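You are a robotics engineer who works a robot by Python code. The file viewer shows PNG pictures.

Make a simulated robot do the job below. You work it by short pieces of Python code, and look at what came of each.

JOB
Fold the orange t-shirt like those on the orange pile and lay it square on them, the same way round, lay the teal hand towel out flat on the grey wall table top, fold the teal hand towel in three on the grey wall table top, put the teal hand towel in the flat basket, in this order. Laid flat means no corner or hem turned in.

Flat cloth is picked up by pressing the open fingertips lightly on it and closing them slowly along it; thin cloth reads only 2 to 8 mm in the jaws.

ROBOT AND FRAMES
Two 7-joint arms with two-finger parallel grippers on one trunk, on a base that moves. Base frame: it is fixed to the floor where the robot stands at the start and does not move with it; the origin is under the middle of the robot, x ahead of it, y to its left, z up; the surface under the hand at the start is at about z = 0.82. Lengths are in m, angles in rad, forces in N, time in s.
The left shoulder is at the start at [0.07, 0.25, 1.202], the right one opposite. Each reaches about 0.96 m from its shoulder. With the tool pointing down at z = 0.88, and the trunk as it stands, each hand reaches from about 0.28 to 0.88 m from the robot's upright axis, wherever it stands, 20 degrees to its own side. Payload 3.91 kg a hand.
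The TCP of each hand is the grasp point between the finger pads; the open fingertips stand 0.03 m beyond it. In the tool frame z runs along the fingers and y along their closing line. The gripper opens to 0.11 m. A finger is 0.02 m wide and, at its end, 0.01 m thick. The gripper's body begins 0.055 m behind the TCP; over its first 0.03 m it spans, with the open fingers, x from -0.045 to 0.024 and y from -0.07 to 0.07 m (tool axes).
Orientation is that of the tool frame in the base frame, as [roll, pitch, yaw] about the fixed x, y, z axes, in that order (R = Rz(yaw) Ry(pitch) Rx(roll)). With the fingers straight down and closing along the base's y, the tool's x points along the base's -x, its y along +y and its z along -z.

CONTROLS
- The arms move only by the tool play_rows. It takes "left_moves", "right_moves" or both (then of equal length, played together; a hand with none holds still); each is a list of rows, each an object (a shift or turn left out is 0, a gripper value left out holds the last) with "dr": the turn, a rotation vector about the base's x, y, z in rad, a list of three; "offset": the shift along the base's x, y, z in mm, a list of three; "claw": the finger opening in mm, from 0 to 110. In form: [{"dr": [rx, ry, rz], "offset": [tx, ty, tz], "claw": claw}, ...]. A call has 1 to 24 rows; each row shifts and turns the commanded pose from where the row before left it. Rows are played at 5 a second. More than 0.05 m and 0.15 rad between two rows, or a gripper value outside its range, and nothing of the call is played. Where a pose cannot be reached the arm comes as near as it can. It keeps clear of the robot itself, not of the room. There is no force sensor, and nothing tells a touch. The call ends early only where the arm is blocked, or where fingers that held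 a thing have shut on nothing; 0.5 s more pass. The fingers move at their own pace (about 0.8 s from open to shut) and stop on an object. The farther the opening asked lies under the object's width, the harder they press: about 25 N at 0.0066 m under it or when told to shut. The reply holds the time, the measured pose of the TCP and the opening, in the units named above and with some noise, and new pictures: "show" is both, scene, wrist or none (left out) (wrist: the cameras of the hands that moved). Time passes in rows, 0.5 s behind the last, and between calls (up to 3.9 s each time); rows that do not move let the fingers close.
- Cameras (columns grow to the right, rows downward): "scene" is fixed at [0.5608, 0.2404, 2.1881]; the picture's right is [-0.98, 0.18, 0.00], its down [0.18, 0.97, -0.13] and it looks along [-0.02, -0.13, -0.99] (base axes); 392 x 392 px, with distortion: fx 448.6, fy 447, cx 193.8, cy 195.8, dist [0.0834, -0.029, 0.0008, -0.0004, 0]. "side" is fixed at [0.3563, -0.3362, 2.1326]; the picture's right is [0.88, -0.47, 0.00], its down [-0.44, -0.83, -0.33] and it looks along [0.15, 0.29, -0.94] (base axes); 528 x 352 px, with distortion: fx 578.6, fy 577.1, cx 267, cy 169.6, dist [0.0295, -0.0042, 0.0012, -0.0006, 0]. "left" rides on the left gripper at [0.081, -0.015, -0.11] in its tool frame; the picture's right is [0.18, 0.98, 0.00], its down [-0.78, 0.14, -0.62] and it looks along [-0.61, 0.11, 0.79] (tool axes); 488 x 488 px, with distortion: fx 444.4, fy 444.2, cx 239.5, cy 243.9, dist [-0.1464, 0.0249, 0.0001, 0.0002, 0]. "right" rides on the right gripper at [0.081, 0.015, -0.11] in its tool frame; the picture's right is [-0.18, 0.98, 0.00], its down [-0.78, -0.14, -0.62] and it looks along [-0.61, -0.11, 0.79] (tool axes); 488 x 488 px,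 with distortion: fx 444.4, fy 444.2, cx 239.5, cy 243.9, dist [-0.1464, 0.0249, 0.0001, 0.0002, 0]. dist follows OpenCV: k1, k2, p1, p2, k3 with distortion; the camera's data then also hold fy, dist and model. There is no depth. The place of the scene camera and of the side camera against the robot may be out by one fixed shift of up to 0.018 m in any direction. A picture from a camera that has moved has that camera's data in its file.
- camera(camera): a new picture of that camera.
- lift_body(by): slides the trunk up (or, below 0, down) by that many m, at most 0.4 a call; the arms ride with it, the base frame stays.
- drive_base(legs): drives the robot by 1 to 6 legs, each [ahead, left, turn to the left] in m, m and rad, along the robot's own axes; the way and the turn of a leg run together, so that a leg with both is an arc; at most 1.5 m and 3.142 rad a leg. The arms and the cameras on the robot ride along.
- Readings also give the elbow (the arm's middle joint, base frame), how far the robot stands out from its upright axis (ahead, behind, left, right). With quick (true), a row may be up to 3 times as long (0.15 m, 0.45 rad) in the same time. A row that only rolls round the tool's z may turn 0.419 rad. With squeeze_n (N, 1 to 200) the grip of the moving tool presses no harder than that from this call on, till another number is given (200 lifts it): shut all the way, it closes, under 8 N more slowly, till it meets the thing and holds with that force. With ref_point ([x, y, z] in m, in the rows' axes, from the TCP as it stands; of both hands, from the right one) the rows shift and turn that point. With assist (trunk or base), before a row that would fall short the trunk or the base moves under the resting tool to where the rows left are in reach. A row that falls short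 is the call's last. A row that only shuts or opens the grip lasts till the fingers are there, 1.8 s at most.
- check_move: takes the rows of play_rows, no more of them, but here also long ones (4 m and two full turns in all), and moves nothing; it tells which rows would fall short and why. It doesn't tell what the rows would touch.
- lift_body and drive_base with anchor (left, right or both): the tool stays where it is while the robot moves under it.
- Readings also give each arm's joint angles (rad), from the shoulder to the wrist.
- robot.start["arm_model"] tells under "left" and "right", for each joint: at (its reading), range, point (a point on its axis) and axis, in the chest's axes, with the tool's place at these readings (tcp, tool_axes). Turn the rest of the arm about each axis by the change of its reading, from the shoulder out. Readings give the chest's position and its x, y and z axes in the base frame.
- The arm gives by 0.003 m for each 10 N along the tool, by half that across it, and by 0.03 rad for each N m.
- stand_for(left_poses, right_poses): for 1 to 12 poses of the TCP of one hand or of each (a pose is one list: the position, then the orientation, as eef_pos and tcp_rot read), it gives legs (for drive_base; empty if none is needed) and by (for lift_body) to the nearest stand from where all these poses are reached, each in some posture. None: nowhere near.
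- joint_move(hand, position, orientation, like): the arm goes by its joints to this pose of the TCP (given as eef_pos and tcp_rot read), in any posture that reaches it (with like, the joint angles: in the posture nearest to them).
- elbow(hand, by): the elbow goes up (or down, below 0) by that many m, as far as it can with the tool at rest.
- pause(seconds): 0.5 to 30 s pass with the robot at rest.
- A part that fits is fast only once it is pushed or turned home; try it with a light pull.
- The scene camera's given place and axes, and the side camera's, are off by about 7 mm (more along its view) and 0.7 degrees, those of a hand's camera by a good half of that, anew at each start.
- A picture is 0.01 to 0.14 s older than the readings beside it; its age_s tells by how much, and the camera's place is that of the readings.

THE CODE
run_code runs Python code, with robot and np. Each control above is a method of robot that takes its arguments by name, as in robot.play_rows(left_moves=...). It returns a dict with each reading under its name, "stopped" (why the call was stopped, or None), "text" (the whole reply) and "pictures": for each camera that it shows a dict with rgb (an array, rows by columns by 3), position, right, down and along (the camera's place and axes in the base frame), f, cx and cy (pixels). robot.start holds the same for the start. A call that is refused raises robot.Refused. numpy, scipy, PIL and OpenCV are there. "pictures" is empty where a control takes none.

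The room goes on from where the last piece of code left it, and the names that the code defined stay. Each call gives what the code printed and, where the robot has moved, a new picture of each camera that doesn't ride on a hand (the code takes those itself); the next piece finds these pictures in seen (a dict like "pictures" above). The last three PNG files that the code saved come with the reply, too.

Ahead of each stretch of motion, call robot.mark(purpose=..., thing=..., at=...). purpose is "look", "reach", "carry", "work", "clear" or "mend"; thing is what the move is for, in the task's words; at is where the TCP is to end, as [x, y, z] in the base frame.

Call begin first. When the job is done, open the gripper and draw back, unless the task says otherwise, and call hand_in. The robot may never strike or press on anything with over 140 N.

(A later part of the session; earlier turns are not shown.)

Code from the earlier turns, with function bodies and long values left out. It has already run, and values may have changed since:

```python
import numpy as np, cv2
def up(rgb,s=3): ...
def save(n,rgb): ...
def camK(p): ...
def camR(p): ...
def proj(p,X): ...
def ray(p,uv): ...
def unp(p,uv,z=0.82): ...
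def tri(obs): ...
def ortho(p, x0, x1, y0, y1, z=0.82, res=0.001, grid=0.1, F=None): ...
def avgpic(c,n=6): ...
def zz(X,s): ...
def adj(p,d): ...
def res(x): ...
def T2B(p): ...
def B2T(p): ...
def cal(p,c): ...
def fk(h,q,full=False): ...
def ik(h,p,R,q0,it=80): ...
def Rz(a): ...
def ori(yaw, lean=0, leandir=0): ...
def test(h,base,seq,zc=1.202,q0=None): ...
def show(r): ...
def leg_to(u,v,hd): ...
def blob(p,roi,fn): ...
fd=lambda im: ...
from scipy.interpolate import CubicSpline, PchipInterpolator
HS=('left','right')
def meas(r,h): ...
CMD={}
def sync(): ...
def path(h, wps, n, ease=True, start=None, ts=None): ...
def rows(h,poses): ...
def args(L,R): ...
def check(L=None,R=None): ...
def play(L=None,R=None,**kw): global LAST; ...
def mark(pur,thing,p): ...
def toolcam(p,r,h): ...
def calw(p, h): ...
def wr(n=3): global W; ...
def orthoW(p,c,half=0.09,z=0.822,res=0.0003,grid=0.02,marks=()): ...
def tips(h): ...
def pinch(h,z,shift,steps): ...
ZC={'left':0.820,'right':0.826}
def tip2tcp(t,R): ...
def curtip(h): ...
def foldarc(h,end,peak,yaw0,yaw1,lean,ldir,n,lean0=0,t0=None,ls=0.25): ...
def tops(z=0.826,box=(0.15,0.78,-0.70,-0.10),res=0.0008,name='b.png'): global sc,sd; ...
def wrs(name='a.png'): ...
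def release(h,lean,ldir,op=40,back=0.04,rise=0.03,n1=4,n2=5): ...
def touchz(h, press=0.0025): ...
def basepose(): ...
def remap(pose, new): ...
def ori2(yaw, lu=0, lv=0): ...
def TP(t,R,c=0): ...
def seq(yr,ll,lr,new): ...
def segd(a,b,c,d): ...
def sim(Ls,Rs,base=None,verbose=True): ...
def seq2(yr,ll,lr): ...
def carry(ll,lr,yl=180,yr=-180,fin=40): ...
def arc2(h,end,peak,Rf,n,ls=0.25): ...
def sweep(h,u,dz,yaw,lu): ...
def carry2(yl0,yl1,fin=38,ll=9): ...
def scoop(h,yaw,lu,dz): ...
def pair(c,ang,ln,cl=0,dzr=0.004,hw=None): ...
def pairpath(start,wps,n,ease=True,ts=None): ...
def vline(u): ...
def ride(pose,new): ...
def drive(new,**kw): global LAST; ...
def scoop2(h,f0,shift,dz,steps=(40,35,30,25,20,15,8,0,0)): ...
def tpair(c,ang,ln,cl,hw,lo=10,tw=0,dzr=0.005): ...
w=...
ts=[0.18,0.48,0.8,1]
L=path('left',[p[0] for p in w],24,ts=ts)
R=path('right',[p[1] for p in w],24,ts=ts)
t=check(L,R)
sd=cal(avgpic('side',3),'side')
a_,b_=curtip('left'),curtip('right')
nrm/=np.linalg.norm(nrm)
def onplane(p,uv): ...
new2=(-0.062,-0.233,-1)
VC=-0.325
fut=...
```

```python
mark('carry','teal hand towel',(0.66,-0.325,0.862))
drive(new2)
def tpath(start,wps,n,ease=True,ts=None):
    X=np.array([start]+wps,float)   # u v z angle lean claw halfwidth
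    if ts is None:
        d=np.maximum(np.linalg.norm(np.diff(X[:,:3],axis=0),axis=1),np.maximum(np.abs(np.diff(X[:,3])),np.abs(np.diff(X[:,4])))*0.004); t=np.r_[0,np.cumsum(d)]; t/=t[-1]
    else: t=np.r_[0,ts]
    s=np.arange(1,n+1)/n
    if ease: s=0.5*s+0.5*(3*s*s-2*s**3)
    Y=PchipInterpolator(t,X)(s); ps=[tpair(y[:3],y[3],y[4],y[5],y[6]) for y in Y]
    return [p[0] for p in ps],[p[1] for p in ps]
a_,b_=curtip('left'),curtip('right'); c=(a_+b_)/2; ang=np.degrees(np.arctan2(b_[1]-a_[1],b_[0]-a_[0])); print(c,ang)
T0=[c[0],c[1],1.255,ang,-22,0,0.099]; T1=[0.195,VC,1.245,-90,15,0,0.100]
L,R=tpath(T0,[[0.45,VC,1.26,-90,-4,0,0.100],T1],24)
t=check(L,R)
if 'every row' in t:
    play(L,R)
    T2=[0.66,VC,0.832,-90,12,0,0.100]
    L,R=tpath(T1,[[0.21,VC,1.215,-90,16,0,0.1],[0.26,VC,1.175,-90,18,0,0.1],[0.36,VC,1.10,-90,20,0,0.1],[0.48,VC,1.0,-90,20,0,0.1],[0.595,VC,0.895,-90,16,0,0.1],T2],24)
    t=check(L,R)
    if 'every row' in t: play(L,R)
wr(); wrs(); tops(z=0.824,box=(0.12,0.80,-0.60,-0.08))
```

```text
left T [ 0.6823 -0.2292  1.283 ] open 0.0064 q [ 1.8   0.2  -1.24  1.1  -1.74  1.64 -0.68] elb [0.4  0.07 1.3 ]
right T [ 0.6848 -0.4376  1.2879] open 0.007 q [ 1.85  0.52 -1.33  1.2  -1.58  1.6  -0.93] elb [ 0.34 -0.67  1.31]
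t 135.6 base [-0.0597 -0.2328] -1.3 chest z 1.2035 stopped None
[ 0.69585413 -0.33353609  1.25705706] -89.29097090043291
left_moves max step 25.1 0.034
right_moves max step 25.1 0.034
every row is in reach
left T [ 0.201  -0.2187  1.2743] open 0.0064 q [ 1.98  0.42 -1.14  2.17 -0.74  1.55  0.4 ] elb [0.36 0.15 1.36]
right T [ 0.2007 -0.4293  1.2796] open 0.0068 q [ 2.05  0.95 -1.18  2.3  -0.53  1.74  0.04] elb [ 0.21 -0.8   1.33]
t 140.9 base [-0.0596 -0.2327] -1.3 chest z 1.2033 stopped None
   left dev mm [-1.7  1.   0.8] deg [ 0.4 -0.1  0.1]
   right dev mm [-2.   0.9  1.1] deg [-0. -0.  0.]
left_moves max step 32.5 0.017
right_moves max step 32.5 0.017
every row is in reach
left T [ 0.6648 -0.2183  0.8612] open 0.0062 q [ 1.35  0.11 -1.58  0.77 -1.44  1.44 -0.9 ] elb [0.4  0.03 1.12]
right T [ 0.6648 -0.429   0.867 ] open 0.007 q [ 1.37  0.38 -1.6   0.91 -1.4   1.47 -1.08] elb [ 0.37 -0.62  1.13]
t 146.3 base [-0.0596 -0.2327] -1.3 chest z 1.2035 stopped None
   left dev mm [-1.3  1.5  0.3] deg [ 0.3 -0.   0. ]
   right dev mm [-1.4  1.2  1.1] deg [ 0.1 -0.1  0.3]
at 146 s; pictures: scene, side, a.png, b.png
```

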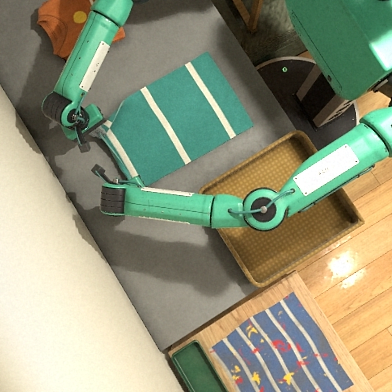

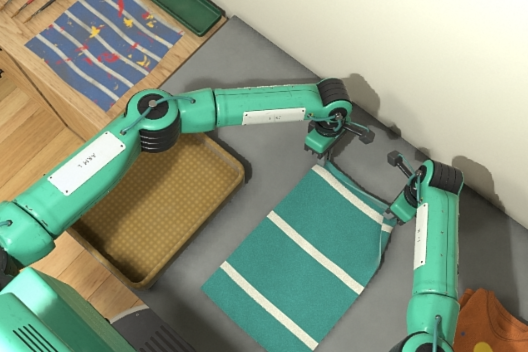

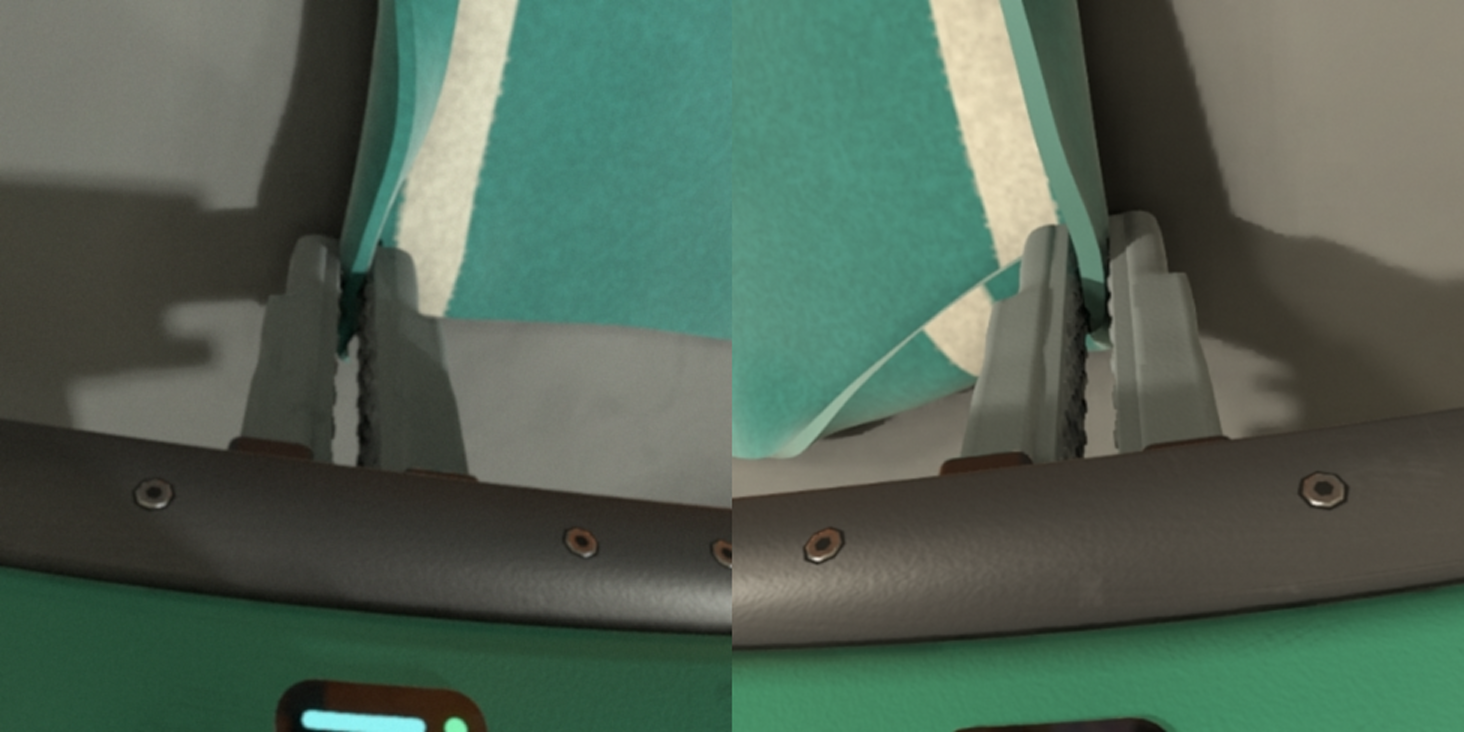

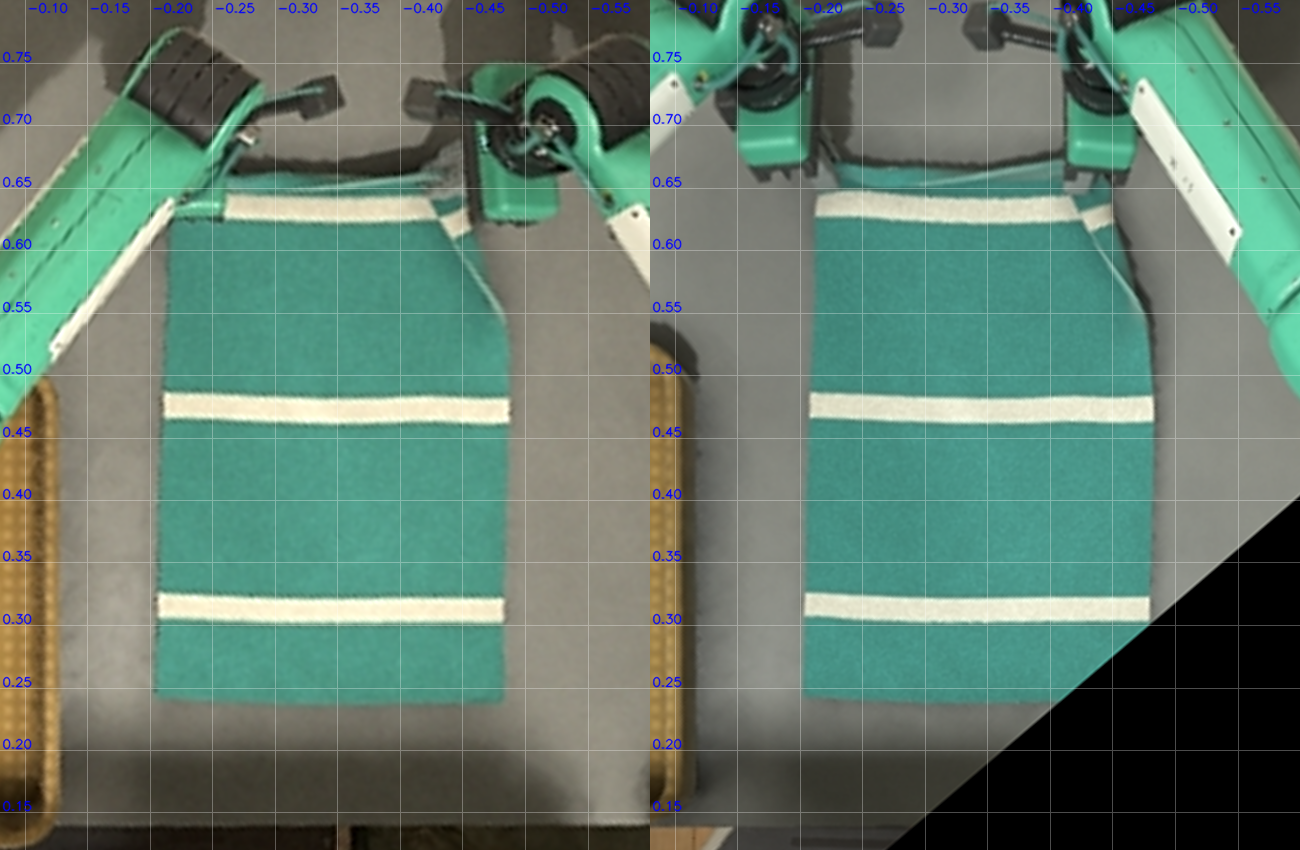

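```python
way=[[0.66,VC,0.832,-90,12,10,0.1],[0.66,VC,0.834,-90,8,36,0.1],[0.69,VC,0.831,-90,-3,36,0.1],[0.735,VC,0.834,-90,-13,36,0.1],[0.735,VC,0.875,-90,-15,36,0.1]]
L,R=tpath(T2,way,16,ease=False,ts=[1/16,4/16,8/16,13/16,1])
for r_ in R[3:]: r_[0]=r_[0]+[0,0,0.004]
t=check(L,R)
if 'every row' in t:
    mark('work','teal hand towel',L[-1][0])
    play(L,R)
wr(); wrs(); tops(z=0.824,box=(0.12,0.80,-0.60,-0.08))
save('c.png',np.hstack([orthoW(W[h],curtip(h)-[0.05,0,0],z=ZC[h]+0.002,marks=tips(h)) for h in HS]))
```

```text
left_moves max step 18.6 0.054
right_moves max step 18.6 0.054
every row is in reach
left T [ 0.7254 -0.2182  0.9043] open 0.0361 q [ 1.43  0.2  -1.63  0.99 -1.71  1.11 -0.76] elb [0.41 0.07 1.15]
right T [ 0.7253 -0.4291  0.9139] open 0.0361 q [ 1.43  0.48 -1.6   1.11 -1.65  1.12 -0.97] elb [ 0.36 -0.66  1.15]
t 150.1 base [-0.0596 -0.2327] -1.3 chest z 1.2034 stopped None
   left dev mm [-2.   1.6  0.8] deg [ 0.2  0.2 -0. ]
   right dev mm [-2.1  1.1  1.4] deg [0.1 0.1 0.1]
at 150 s; pictures: scene, side, a.png, b.png, c.png
```

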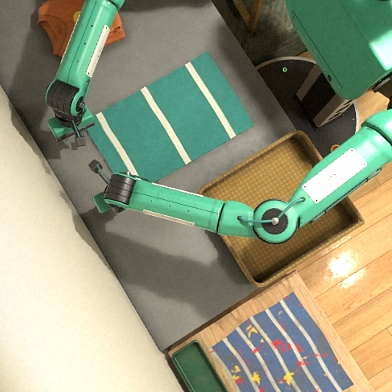

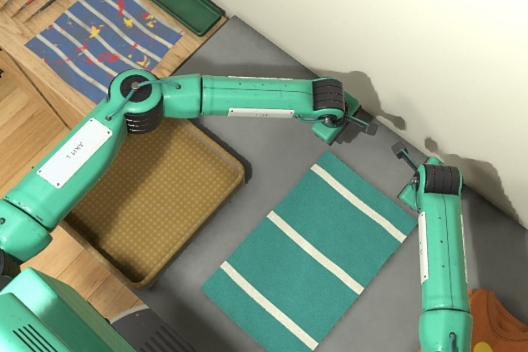

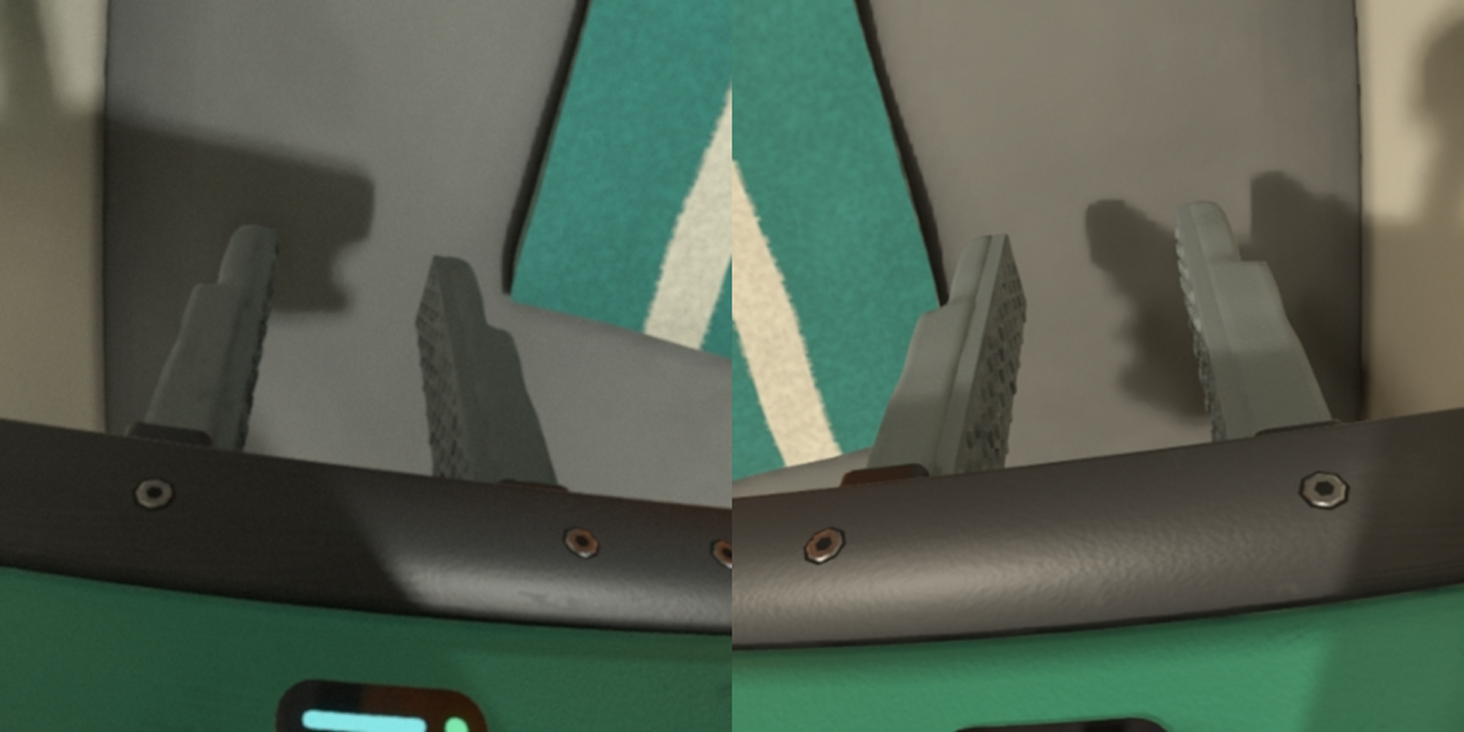

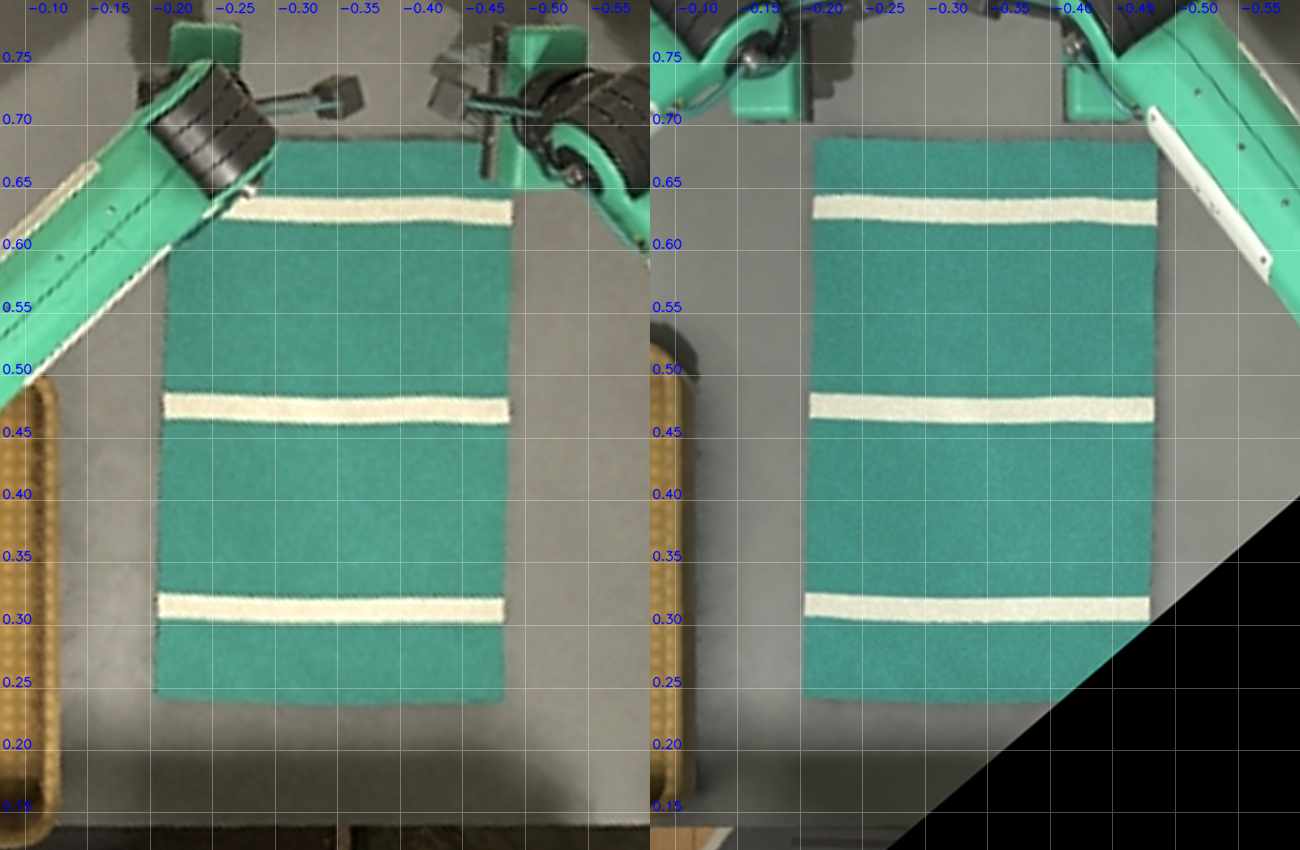

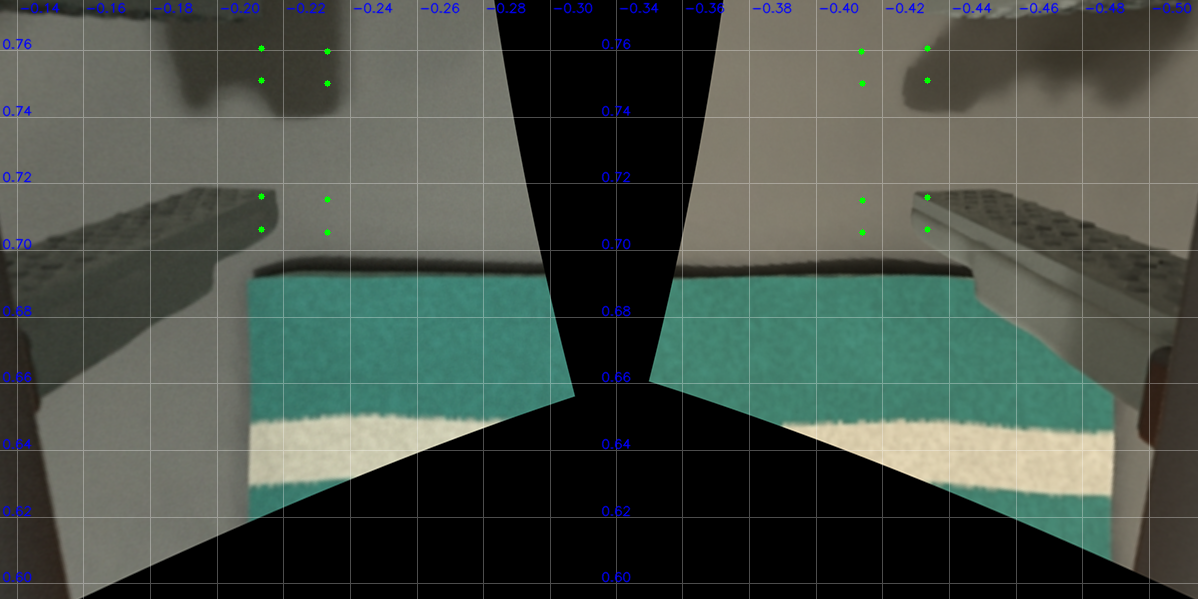

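```python
LAST=robot.pause(seconds=2.0)
LO=3
def tpath(start,wps,n,ease=True,ts=None):
    X=np.array([start]+wps,float)   # u v z angle lean claw halfwidth
    if ts is None:
        d=np.maximum(np.linalg.norm(np.diff(X[:,:3],axis=0),axis=1),np.maximum(np.abs(np.diff(X[:,3])),np.abs(np.diff(X[:,4])))*0.004); t=np.r_[0,np.cumsum(d)]; t/=t[-1]
    else: t=np.r_[0,ts]
    s=np.arange(1,n+1)/n
    if ease: s=0.5*s+0.5*(3*s*s-2*s**3)
    Y=PchipInterpolator(t,X)(s); ps=[tpair(y[:3],y[3],y[4],y[5],y[6],lo=LO) for y in Y]
    return [p[0] for p in ps],[p[1] for p in ps]
T3=[0.677,-0.349,0.865,-90,3,42,0.119]
pl,pr=tpair(T3[:3],*T3[3:],lo=LO)
L=path('left',[pl],7); R=path('right',[pr],7)
t=check(L,R)
if 'every row' in t:
    mark('reach','teal hand towel',L[-1][0]-[0,0,0.045])
    play(L,R)
wr(); wrs()
save('c.png',np.hstack([orthoW(W[h],curtip(h),z=ZC[h]+0.002,marks=tips(h)) for h in HS]))
```

```text
left_moves max step 8.9 0.06
right_moves max step 11.4 0.06
every row is in reach
left T [ 0.6769 -0.2268  0.8953] open 0.0429 q [ 1.43  0.11 -1.64  0.87 -1.56  1.42 -0.78] elb [0.41 0.03 1.15]
right T [ 0.6771 -0.4679  0.9007] open 0.042 q [ 1.44  0.48 -1.64  1.06 -1.54  1.41 -1.01] elb [ 0.36 -0.66  1.16]
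t 154.0 base [-0.0596 -0.2327] -1.3 chest z 1.2035 stopped None
   left dev mm [-1.7  1.7  0.4] deg [0.3 0.  0.2]
   right dev mm [-1.5  1.7  0.8] deg [ 0.1 -0.2  0.3]
at 154 s; pictures: scene, side, a.png, c.png
```

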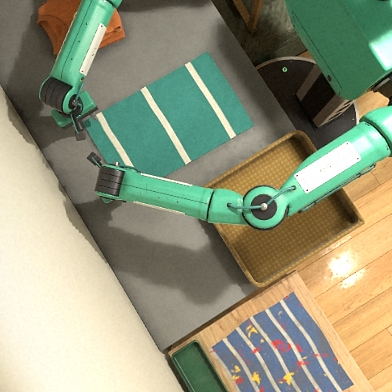

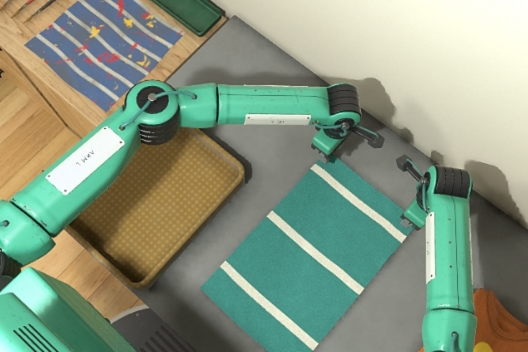

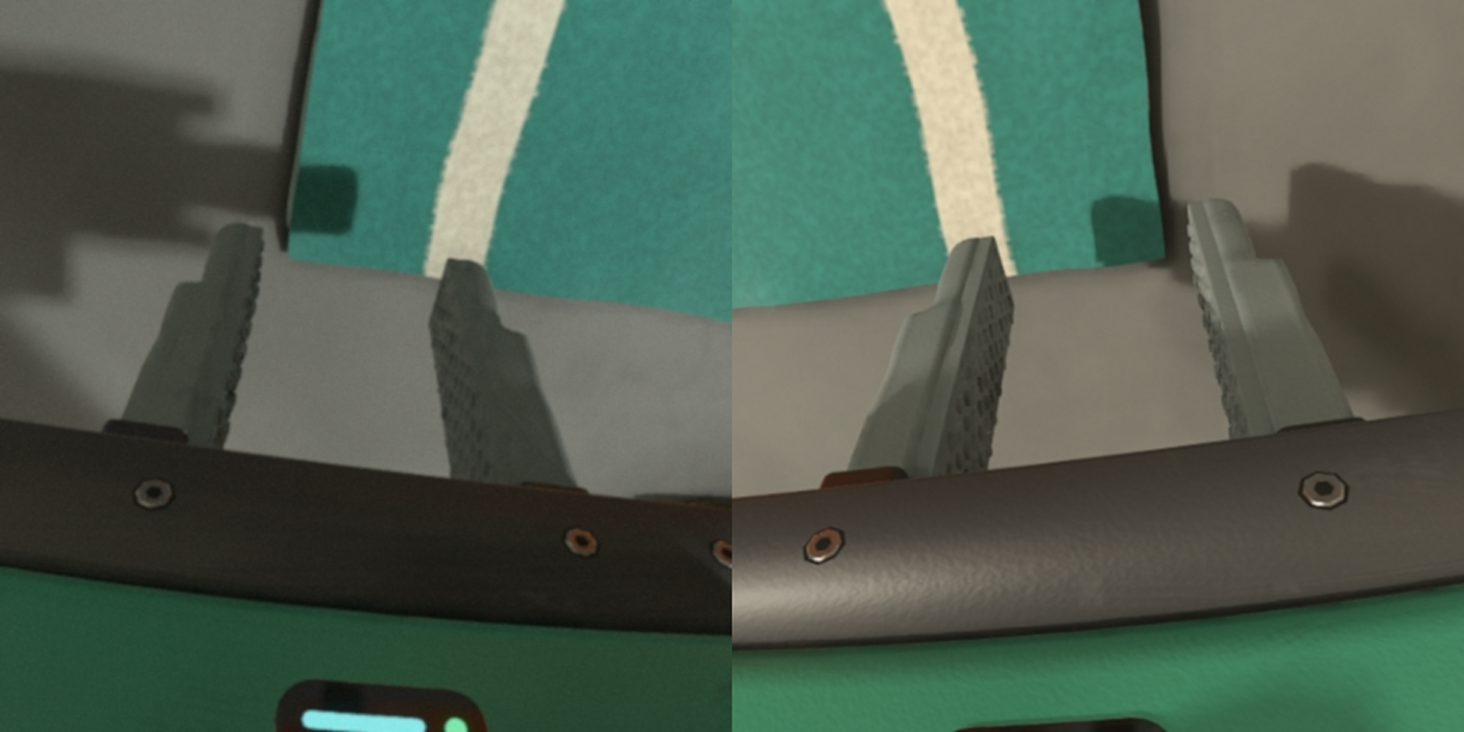

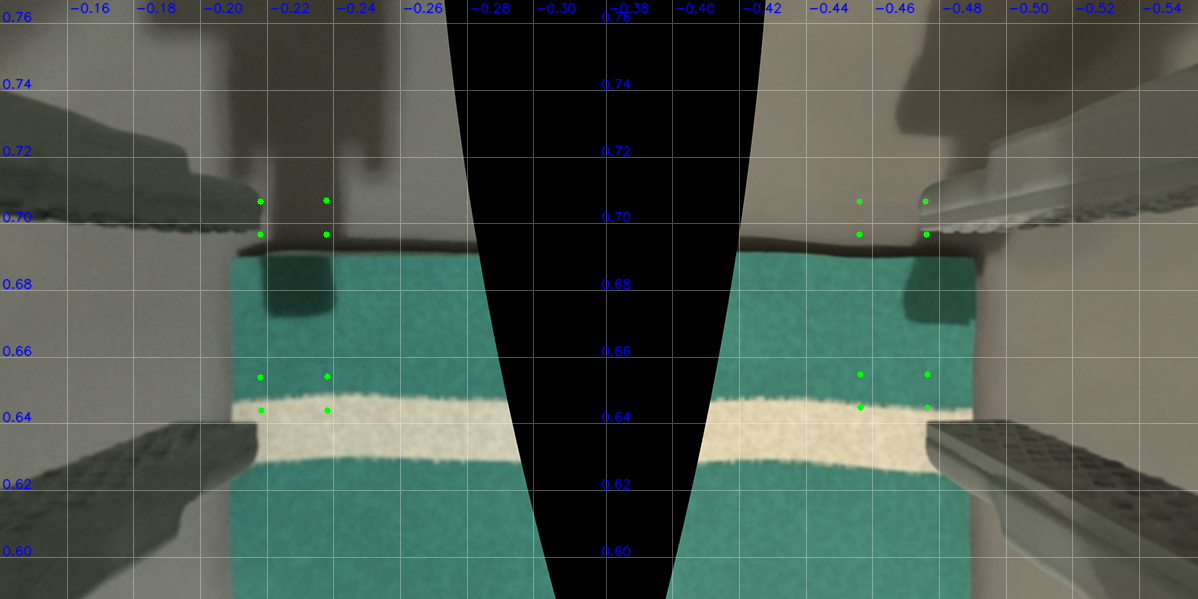

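```python
def grip_edge(T,z,sgn,ln1,shift=0.015,press=0.003,n=5):
    # T: pair state above the edge; sgn=+1: the edge is the far one
    T=list(T); T[2]=z; pl,pr=tpair(T[:3],*T[3:],lo=LO)
    play(path('left',[pl],n),path('right',[pr],n))
    zl,gl=touchz('left',press); zr,gr=touchz('right',press)
    if not(gl>0.0005 and gr>0.0005): print('no touch'); 
    dl=zl-CMD['left'][0][2]; dr=zr-CMD['right'][0][2]; L=[];R=[]; c0=T[5]
    for o in [c for c in (50,45,40,35,30,25,20,15,8,0,0) if c<=c0-3]:
        f=min(1,(c0-o)/(c0-15)*1.05); a,b=tpair((T[0]-sgn*shift*f,T[1],z),T[3],T[4]+(ln1-T[4])*f,o,T[6],lo=LO)
        a[0]=a[0]+[0,0,dl]; b[0]=b[0]+[0,0,dr]; L.append(a); R.append(b)
    play(L,R)
    return [T[0]-sgn*shift,T[1],z+dl,T[3],ln1,0,T[6]]
T4=grip_edge([0.675,-0.351,0.865,-90,3,42,0.12],0.8175,1,8)
wr(); wrs(); tops(z=0.824,box=(0.12,0.80,-0.60,-0.08))
```

```text
left T [ 0.675  -0.2286  0.8493] open 0.0429 q [ 1.37  0.08 -1.66  0.81 -1.58  1.36 -0.82] elb [0.41 0.02 1.12]
right T [ 0.6749 -0.4708  0.8562] open 0.042 q [ 1.38  0.46 -1.65  1.02 -1.56  1.35 -1.04] elb [ 0.36 -0.65  1.13]
t 155.5 base [-0.0596 -0.2327] -1.3 chest z 1.2036 stopped None
   left dev mm [-1.6  0.8  1.9] deg [0.3 0.  0.1]
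   right dev mm [-1.7  1.8  3.8] deg [ 0.2 -0.2  0.3]
left give mm 1.4
right give mm 2.3
left T [ 0.6635 -0.2284  0.8489] open 0.0077 q [ 1.36  0.06 -1.64  0.76 -1.53  1.44 -0.84] elb [0.41 0.01 1.12]
right T [ 0.6636 -0.4714  0.8562] open 0.0081 q [ 1.38  0.44 -1.65  0.98 -1.51  1.44 -1.06] elb [ 0.37 -0.65  1.13]
t 162.5 base [-0.0596 -0.2327] -1.3 chest z 1.2034 stopped None
   left dev mm [-0.6  1.   3.4] deg [ 0.6 -0.   0.3]
   right dev mm [-0.6  1.2  4.8] deg [-0.2 -0.   0.3]
at 163 s; pictures: scene, side, a.png, b.png
```

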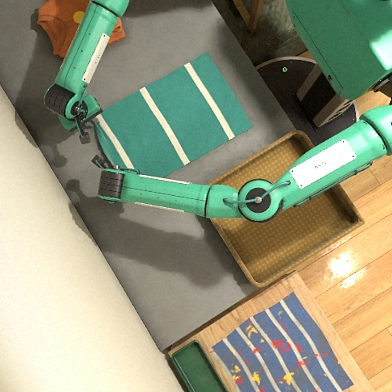

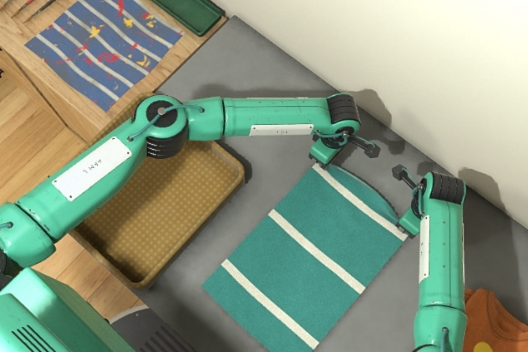

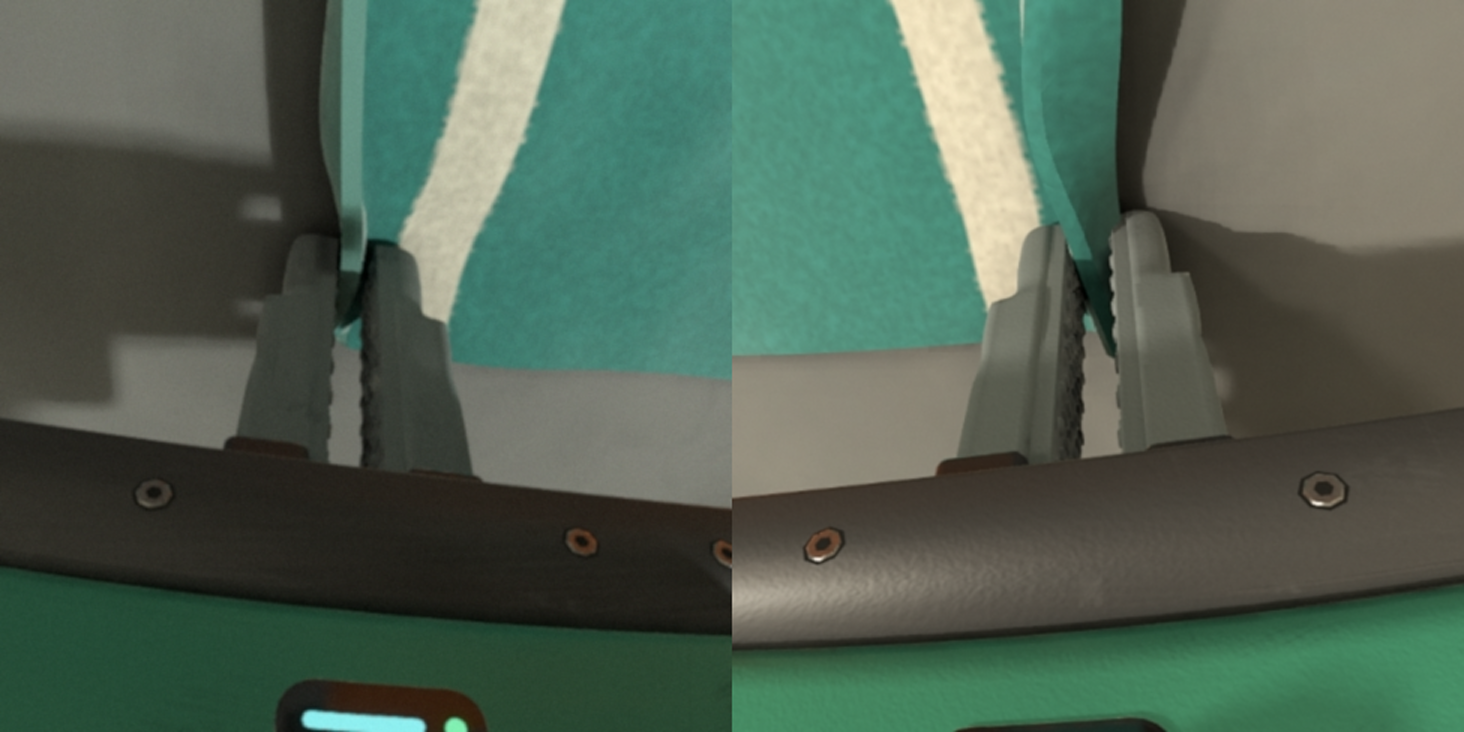

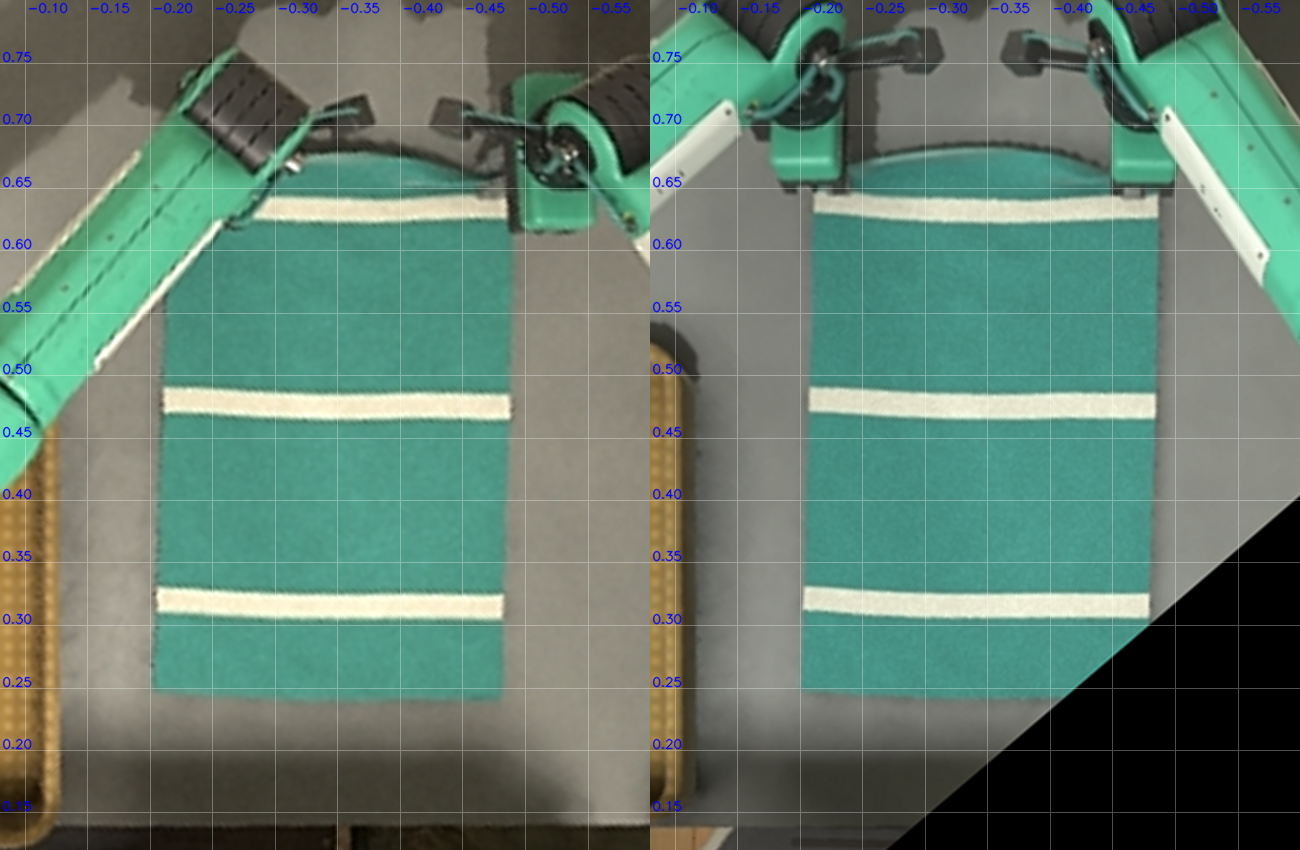

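```python
def tarc(T0,T1,peak,n,ls=0.2):
    T0=np.array(T0,float); T1=np.array(T1,float); L=[];R=[]
    for i in range(1,n+1):
        s=i/n; s=0.5*s+0.5*(3*s*s-2*s**3); ph=np.pi*s; f=0.75*(1-np.cos(ph))/2+0.25*s
        y=T0+(T1-T0)*f; y[2]+=peak*np.sin(ph); y[4]=T0[4]+(T1[4]-T0[4])*np.clip((s-ls)/(1-ls),0,1)
        a,b=tpair(y[:3],y[3],y[4],0,y[6],lo=LO); L.append(a); R.append(b)
    return L,R
T5=[0.450,-0.346,0.835,-91,-30,0,0.1205]
L,R=tarc(T4,T5,0.075,16)
t=check(L,R)
if 'every row' in t:
    mark('work','teal hand towel',L[-1][0])
    play(L,R)
wr(); wrs(); tops(z=0.827,box=(0.12,0.80,-0.60,-0.08))
```

```text
left_moves max step 25.2 0.065
right_moves max step 25.7 0.065
every row is in reach
left T [ 0.4353 -0.2228  0.8622] open 0.0037 q [ 1.4   0.39 -1.9   2.06 -2.44  1.38  0.29] elb [0.39 0.14 1.13]
right T [ 0.4307 -0.4669  0.8678] open 0.0044 q [ 1.3   0.99 -1.81  2.25 -2.52  1.18 -0.08] elb [ 0.22 -0.81  1.14]
t 166.3 base [-0.0596 -0.2327] -1.3 chest z 1.203 stopped None
   left dev mm [-1.9  0.8  1.3] deg [0.2 0.3 0.2]
   right dev mm [-2.2  0.9  1.9] deg [0.1 0.3 0.2]
at 166 s; pictures: scene, side, a.png, b.png
```

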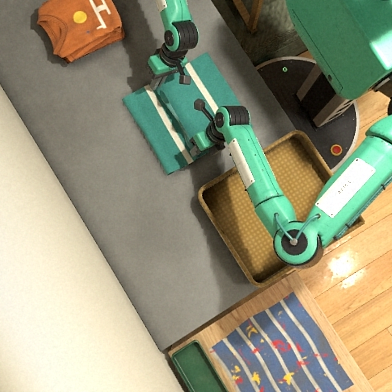

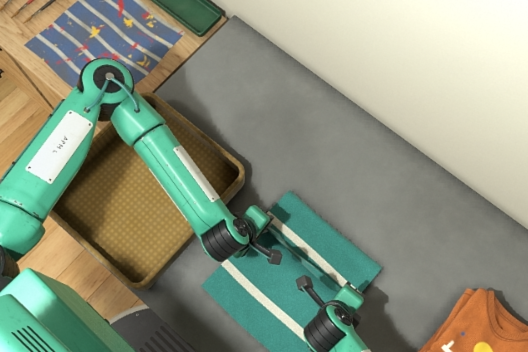

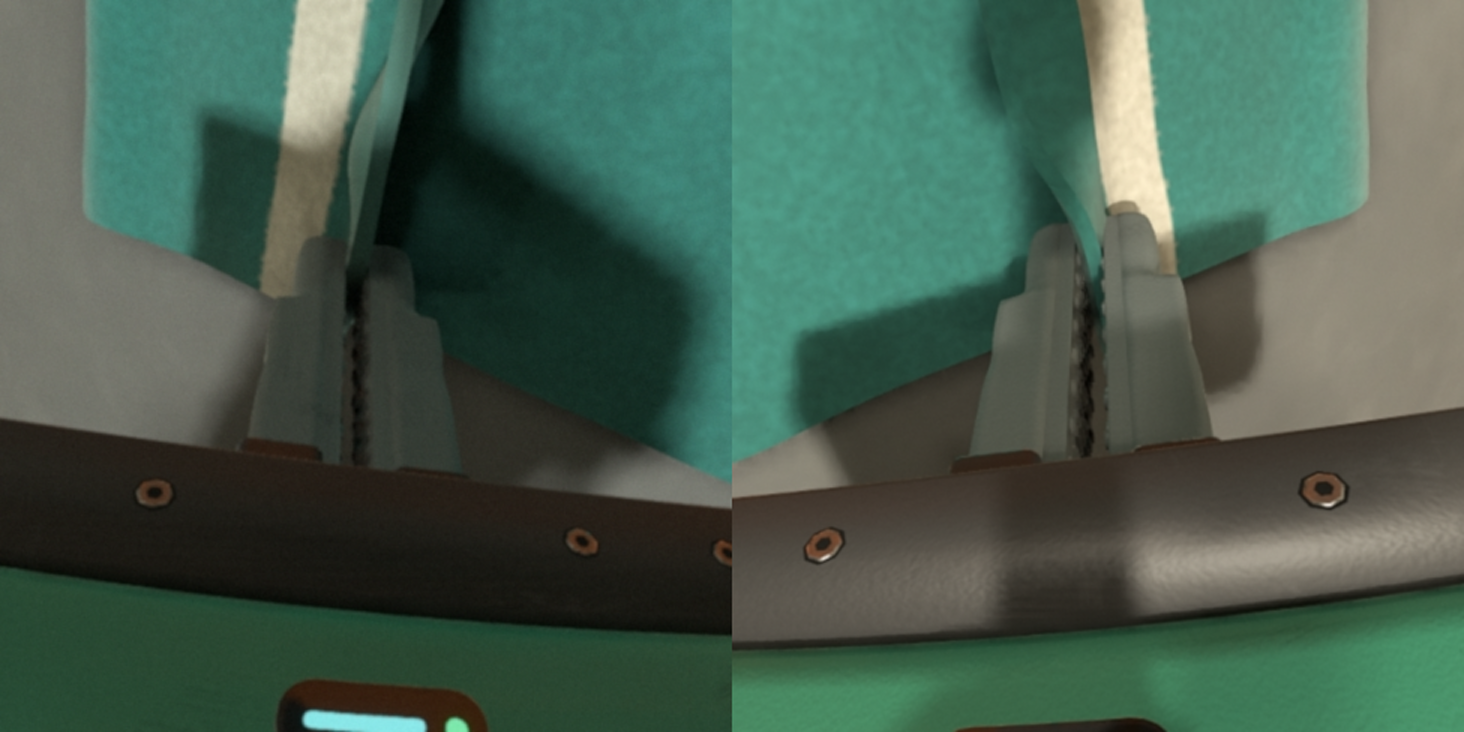

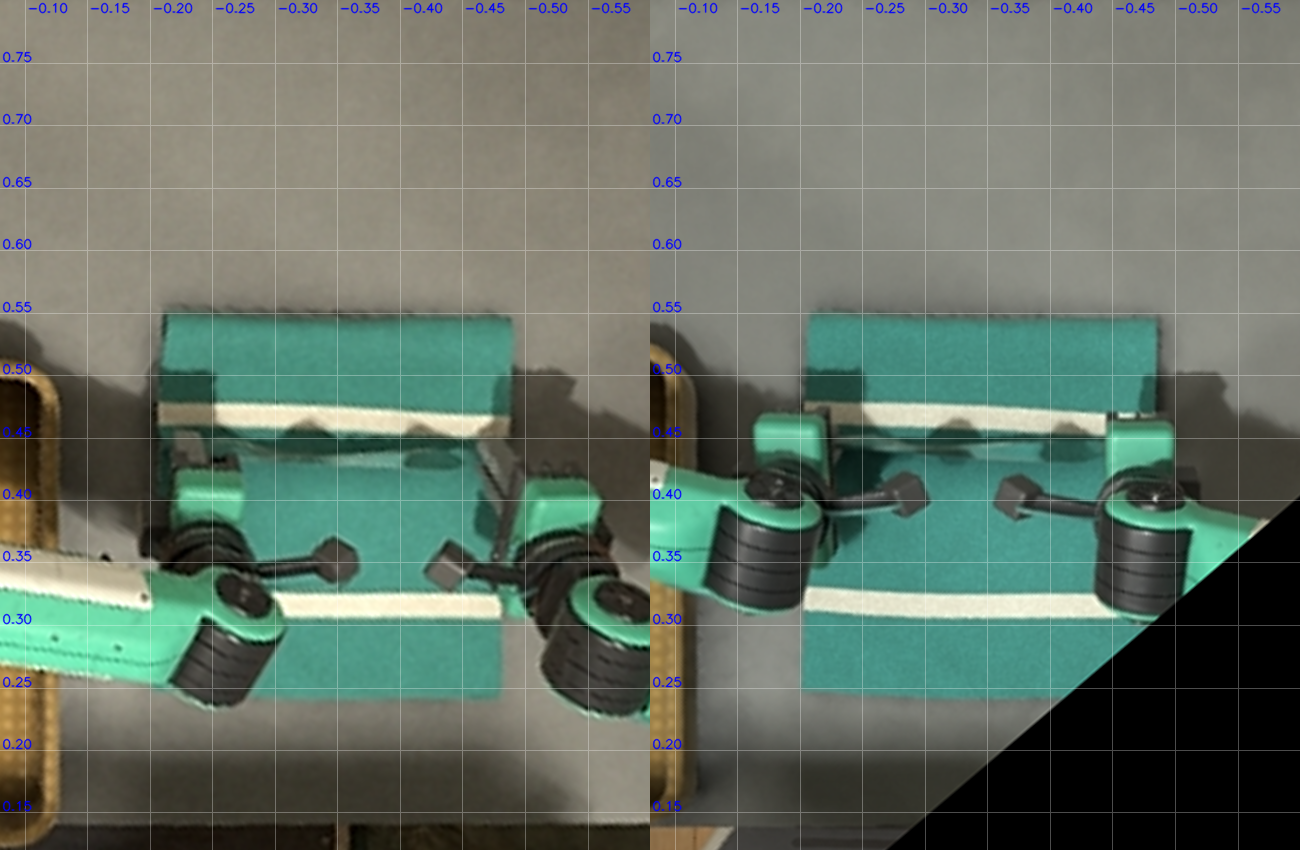

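```python
T6=[0.265,-0.341,0.86,-91,-3,42,0.12]
way=[[0.451,-0.346,0.836,-91,-30,10,0.1205],[0.461,-0.346,0.844,-91,-28,38,0.1205],[0.43,-0.345,0.84,-91,-12,38,0.12],[0.385,-0.344,0.837,-91,-3,38,0.12],[0.33,-0.342,0.858,-91,-3,42,0.12],T6]
L,R=tpath(T5,way,19,ease=False,ts=np.array([1,4,8,12,15.5,19])/19)
t=check(L,R)
if 'every row' in t:
    mark('reach','teal hand towel',L[-1][0]-[0,0,0.04])
    play(L,R)
wr(); wrs(); tops(z=0.827,box=(0.12,0.80,-0.60,-0.08))
save('c.png',np.hstack([orthoW(W[h],curtip(h),z=ZC[h]+0.002,marks=tips(h)) for h in HS]))
```

```text
left_moves max step 19.6 0.087
right_moves max step 19.6 0.087
right hand would fall short: row 19 (row 19: joint 4 at its end (1 is at the shoulder); short by 0.008 m and 0.0 rad; the last pose is in reach with the trunk moved by 0.05 m; with assist the robot looks for a place from which the rows are in reach)
at 166 s; pictures: scene, side, a.png, b.png, c.png
```

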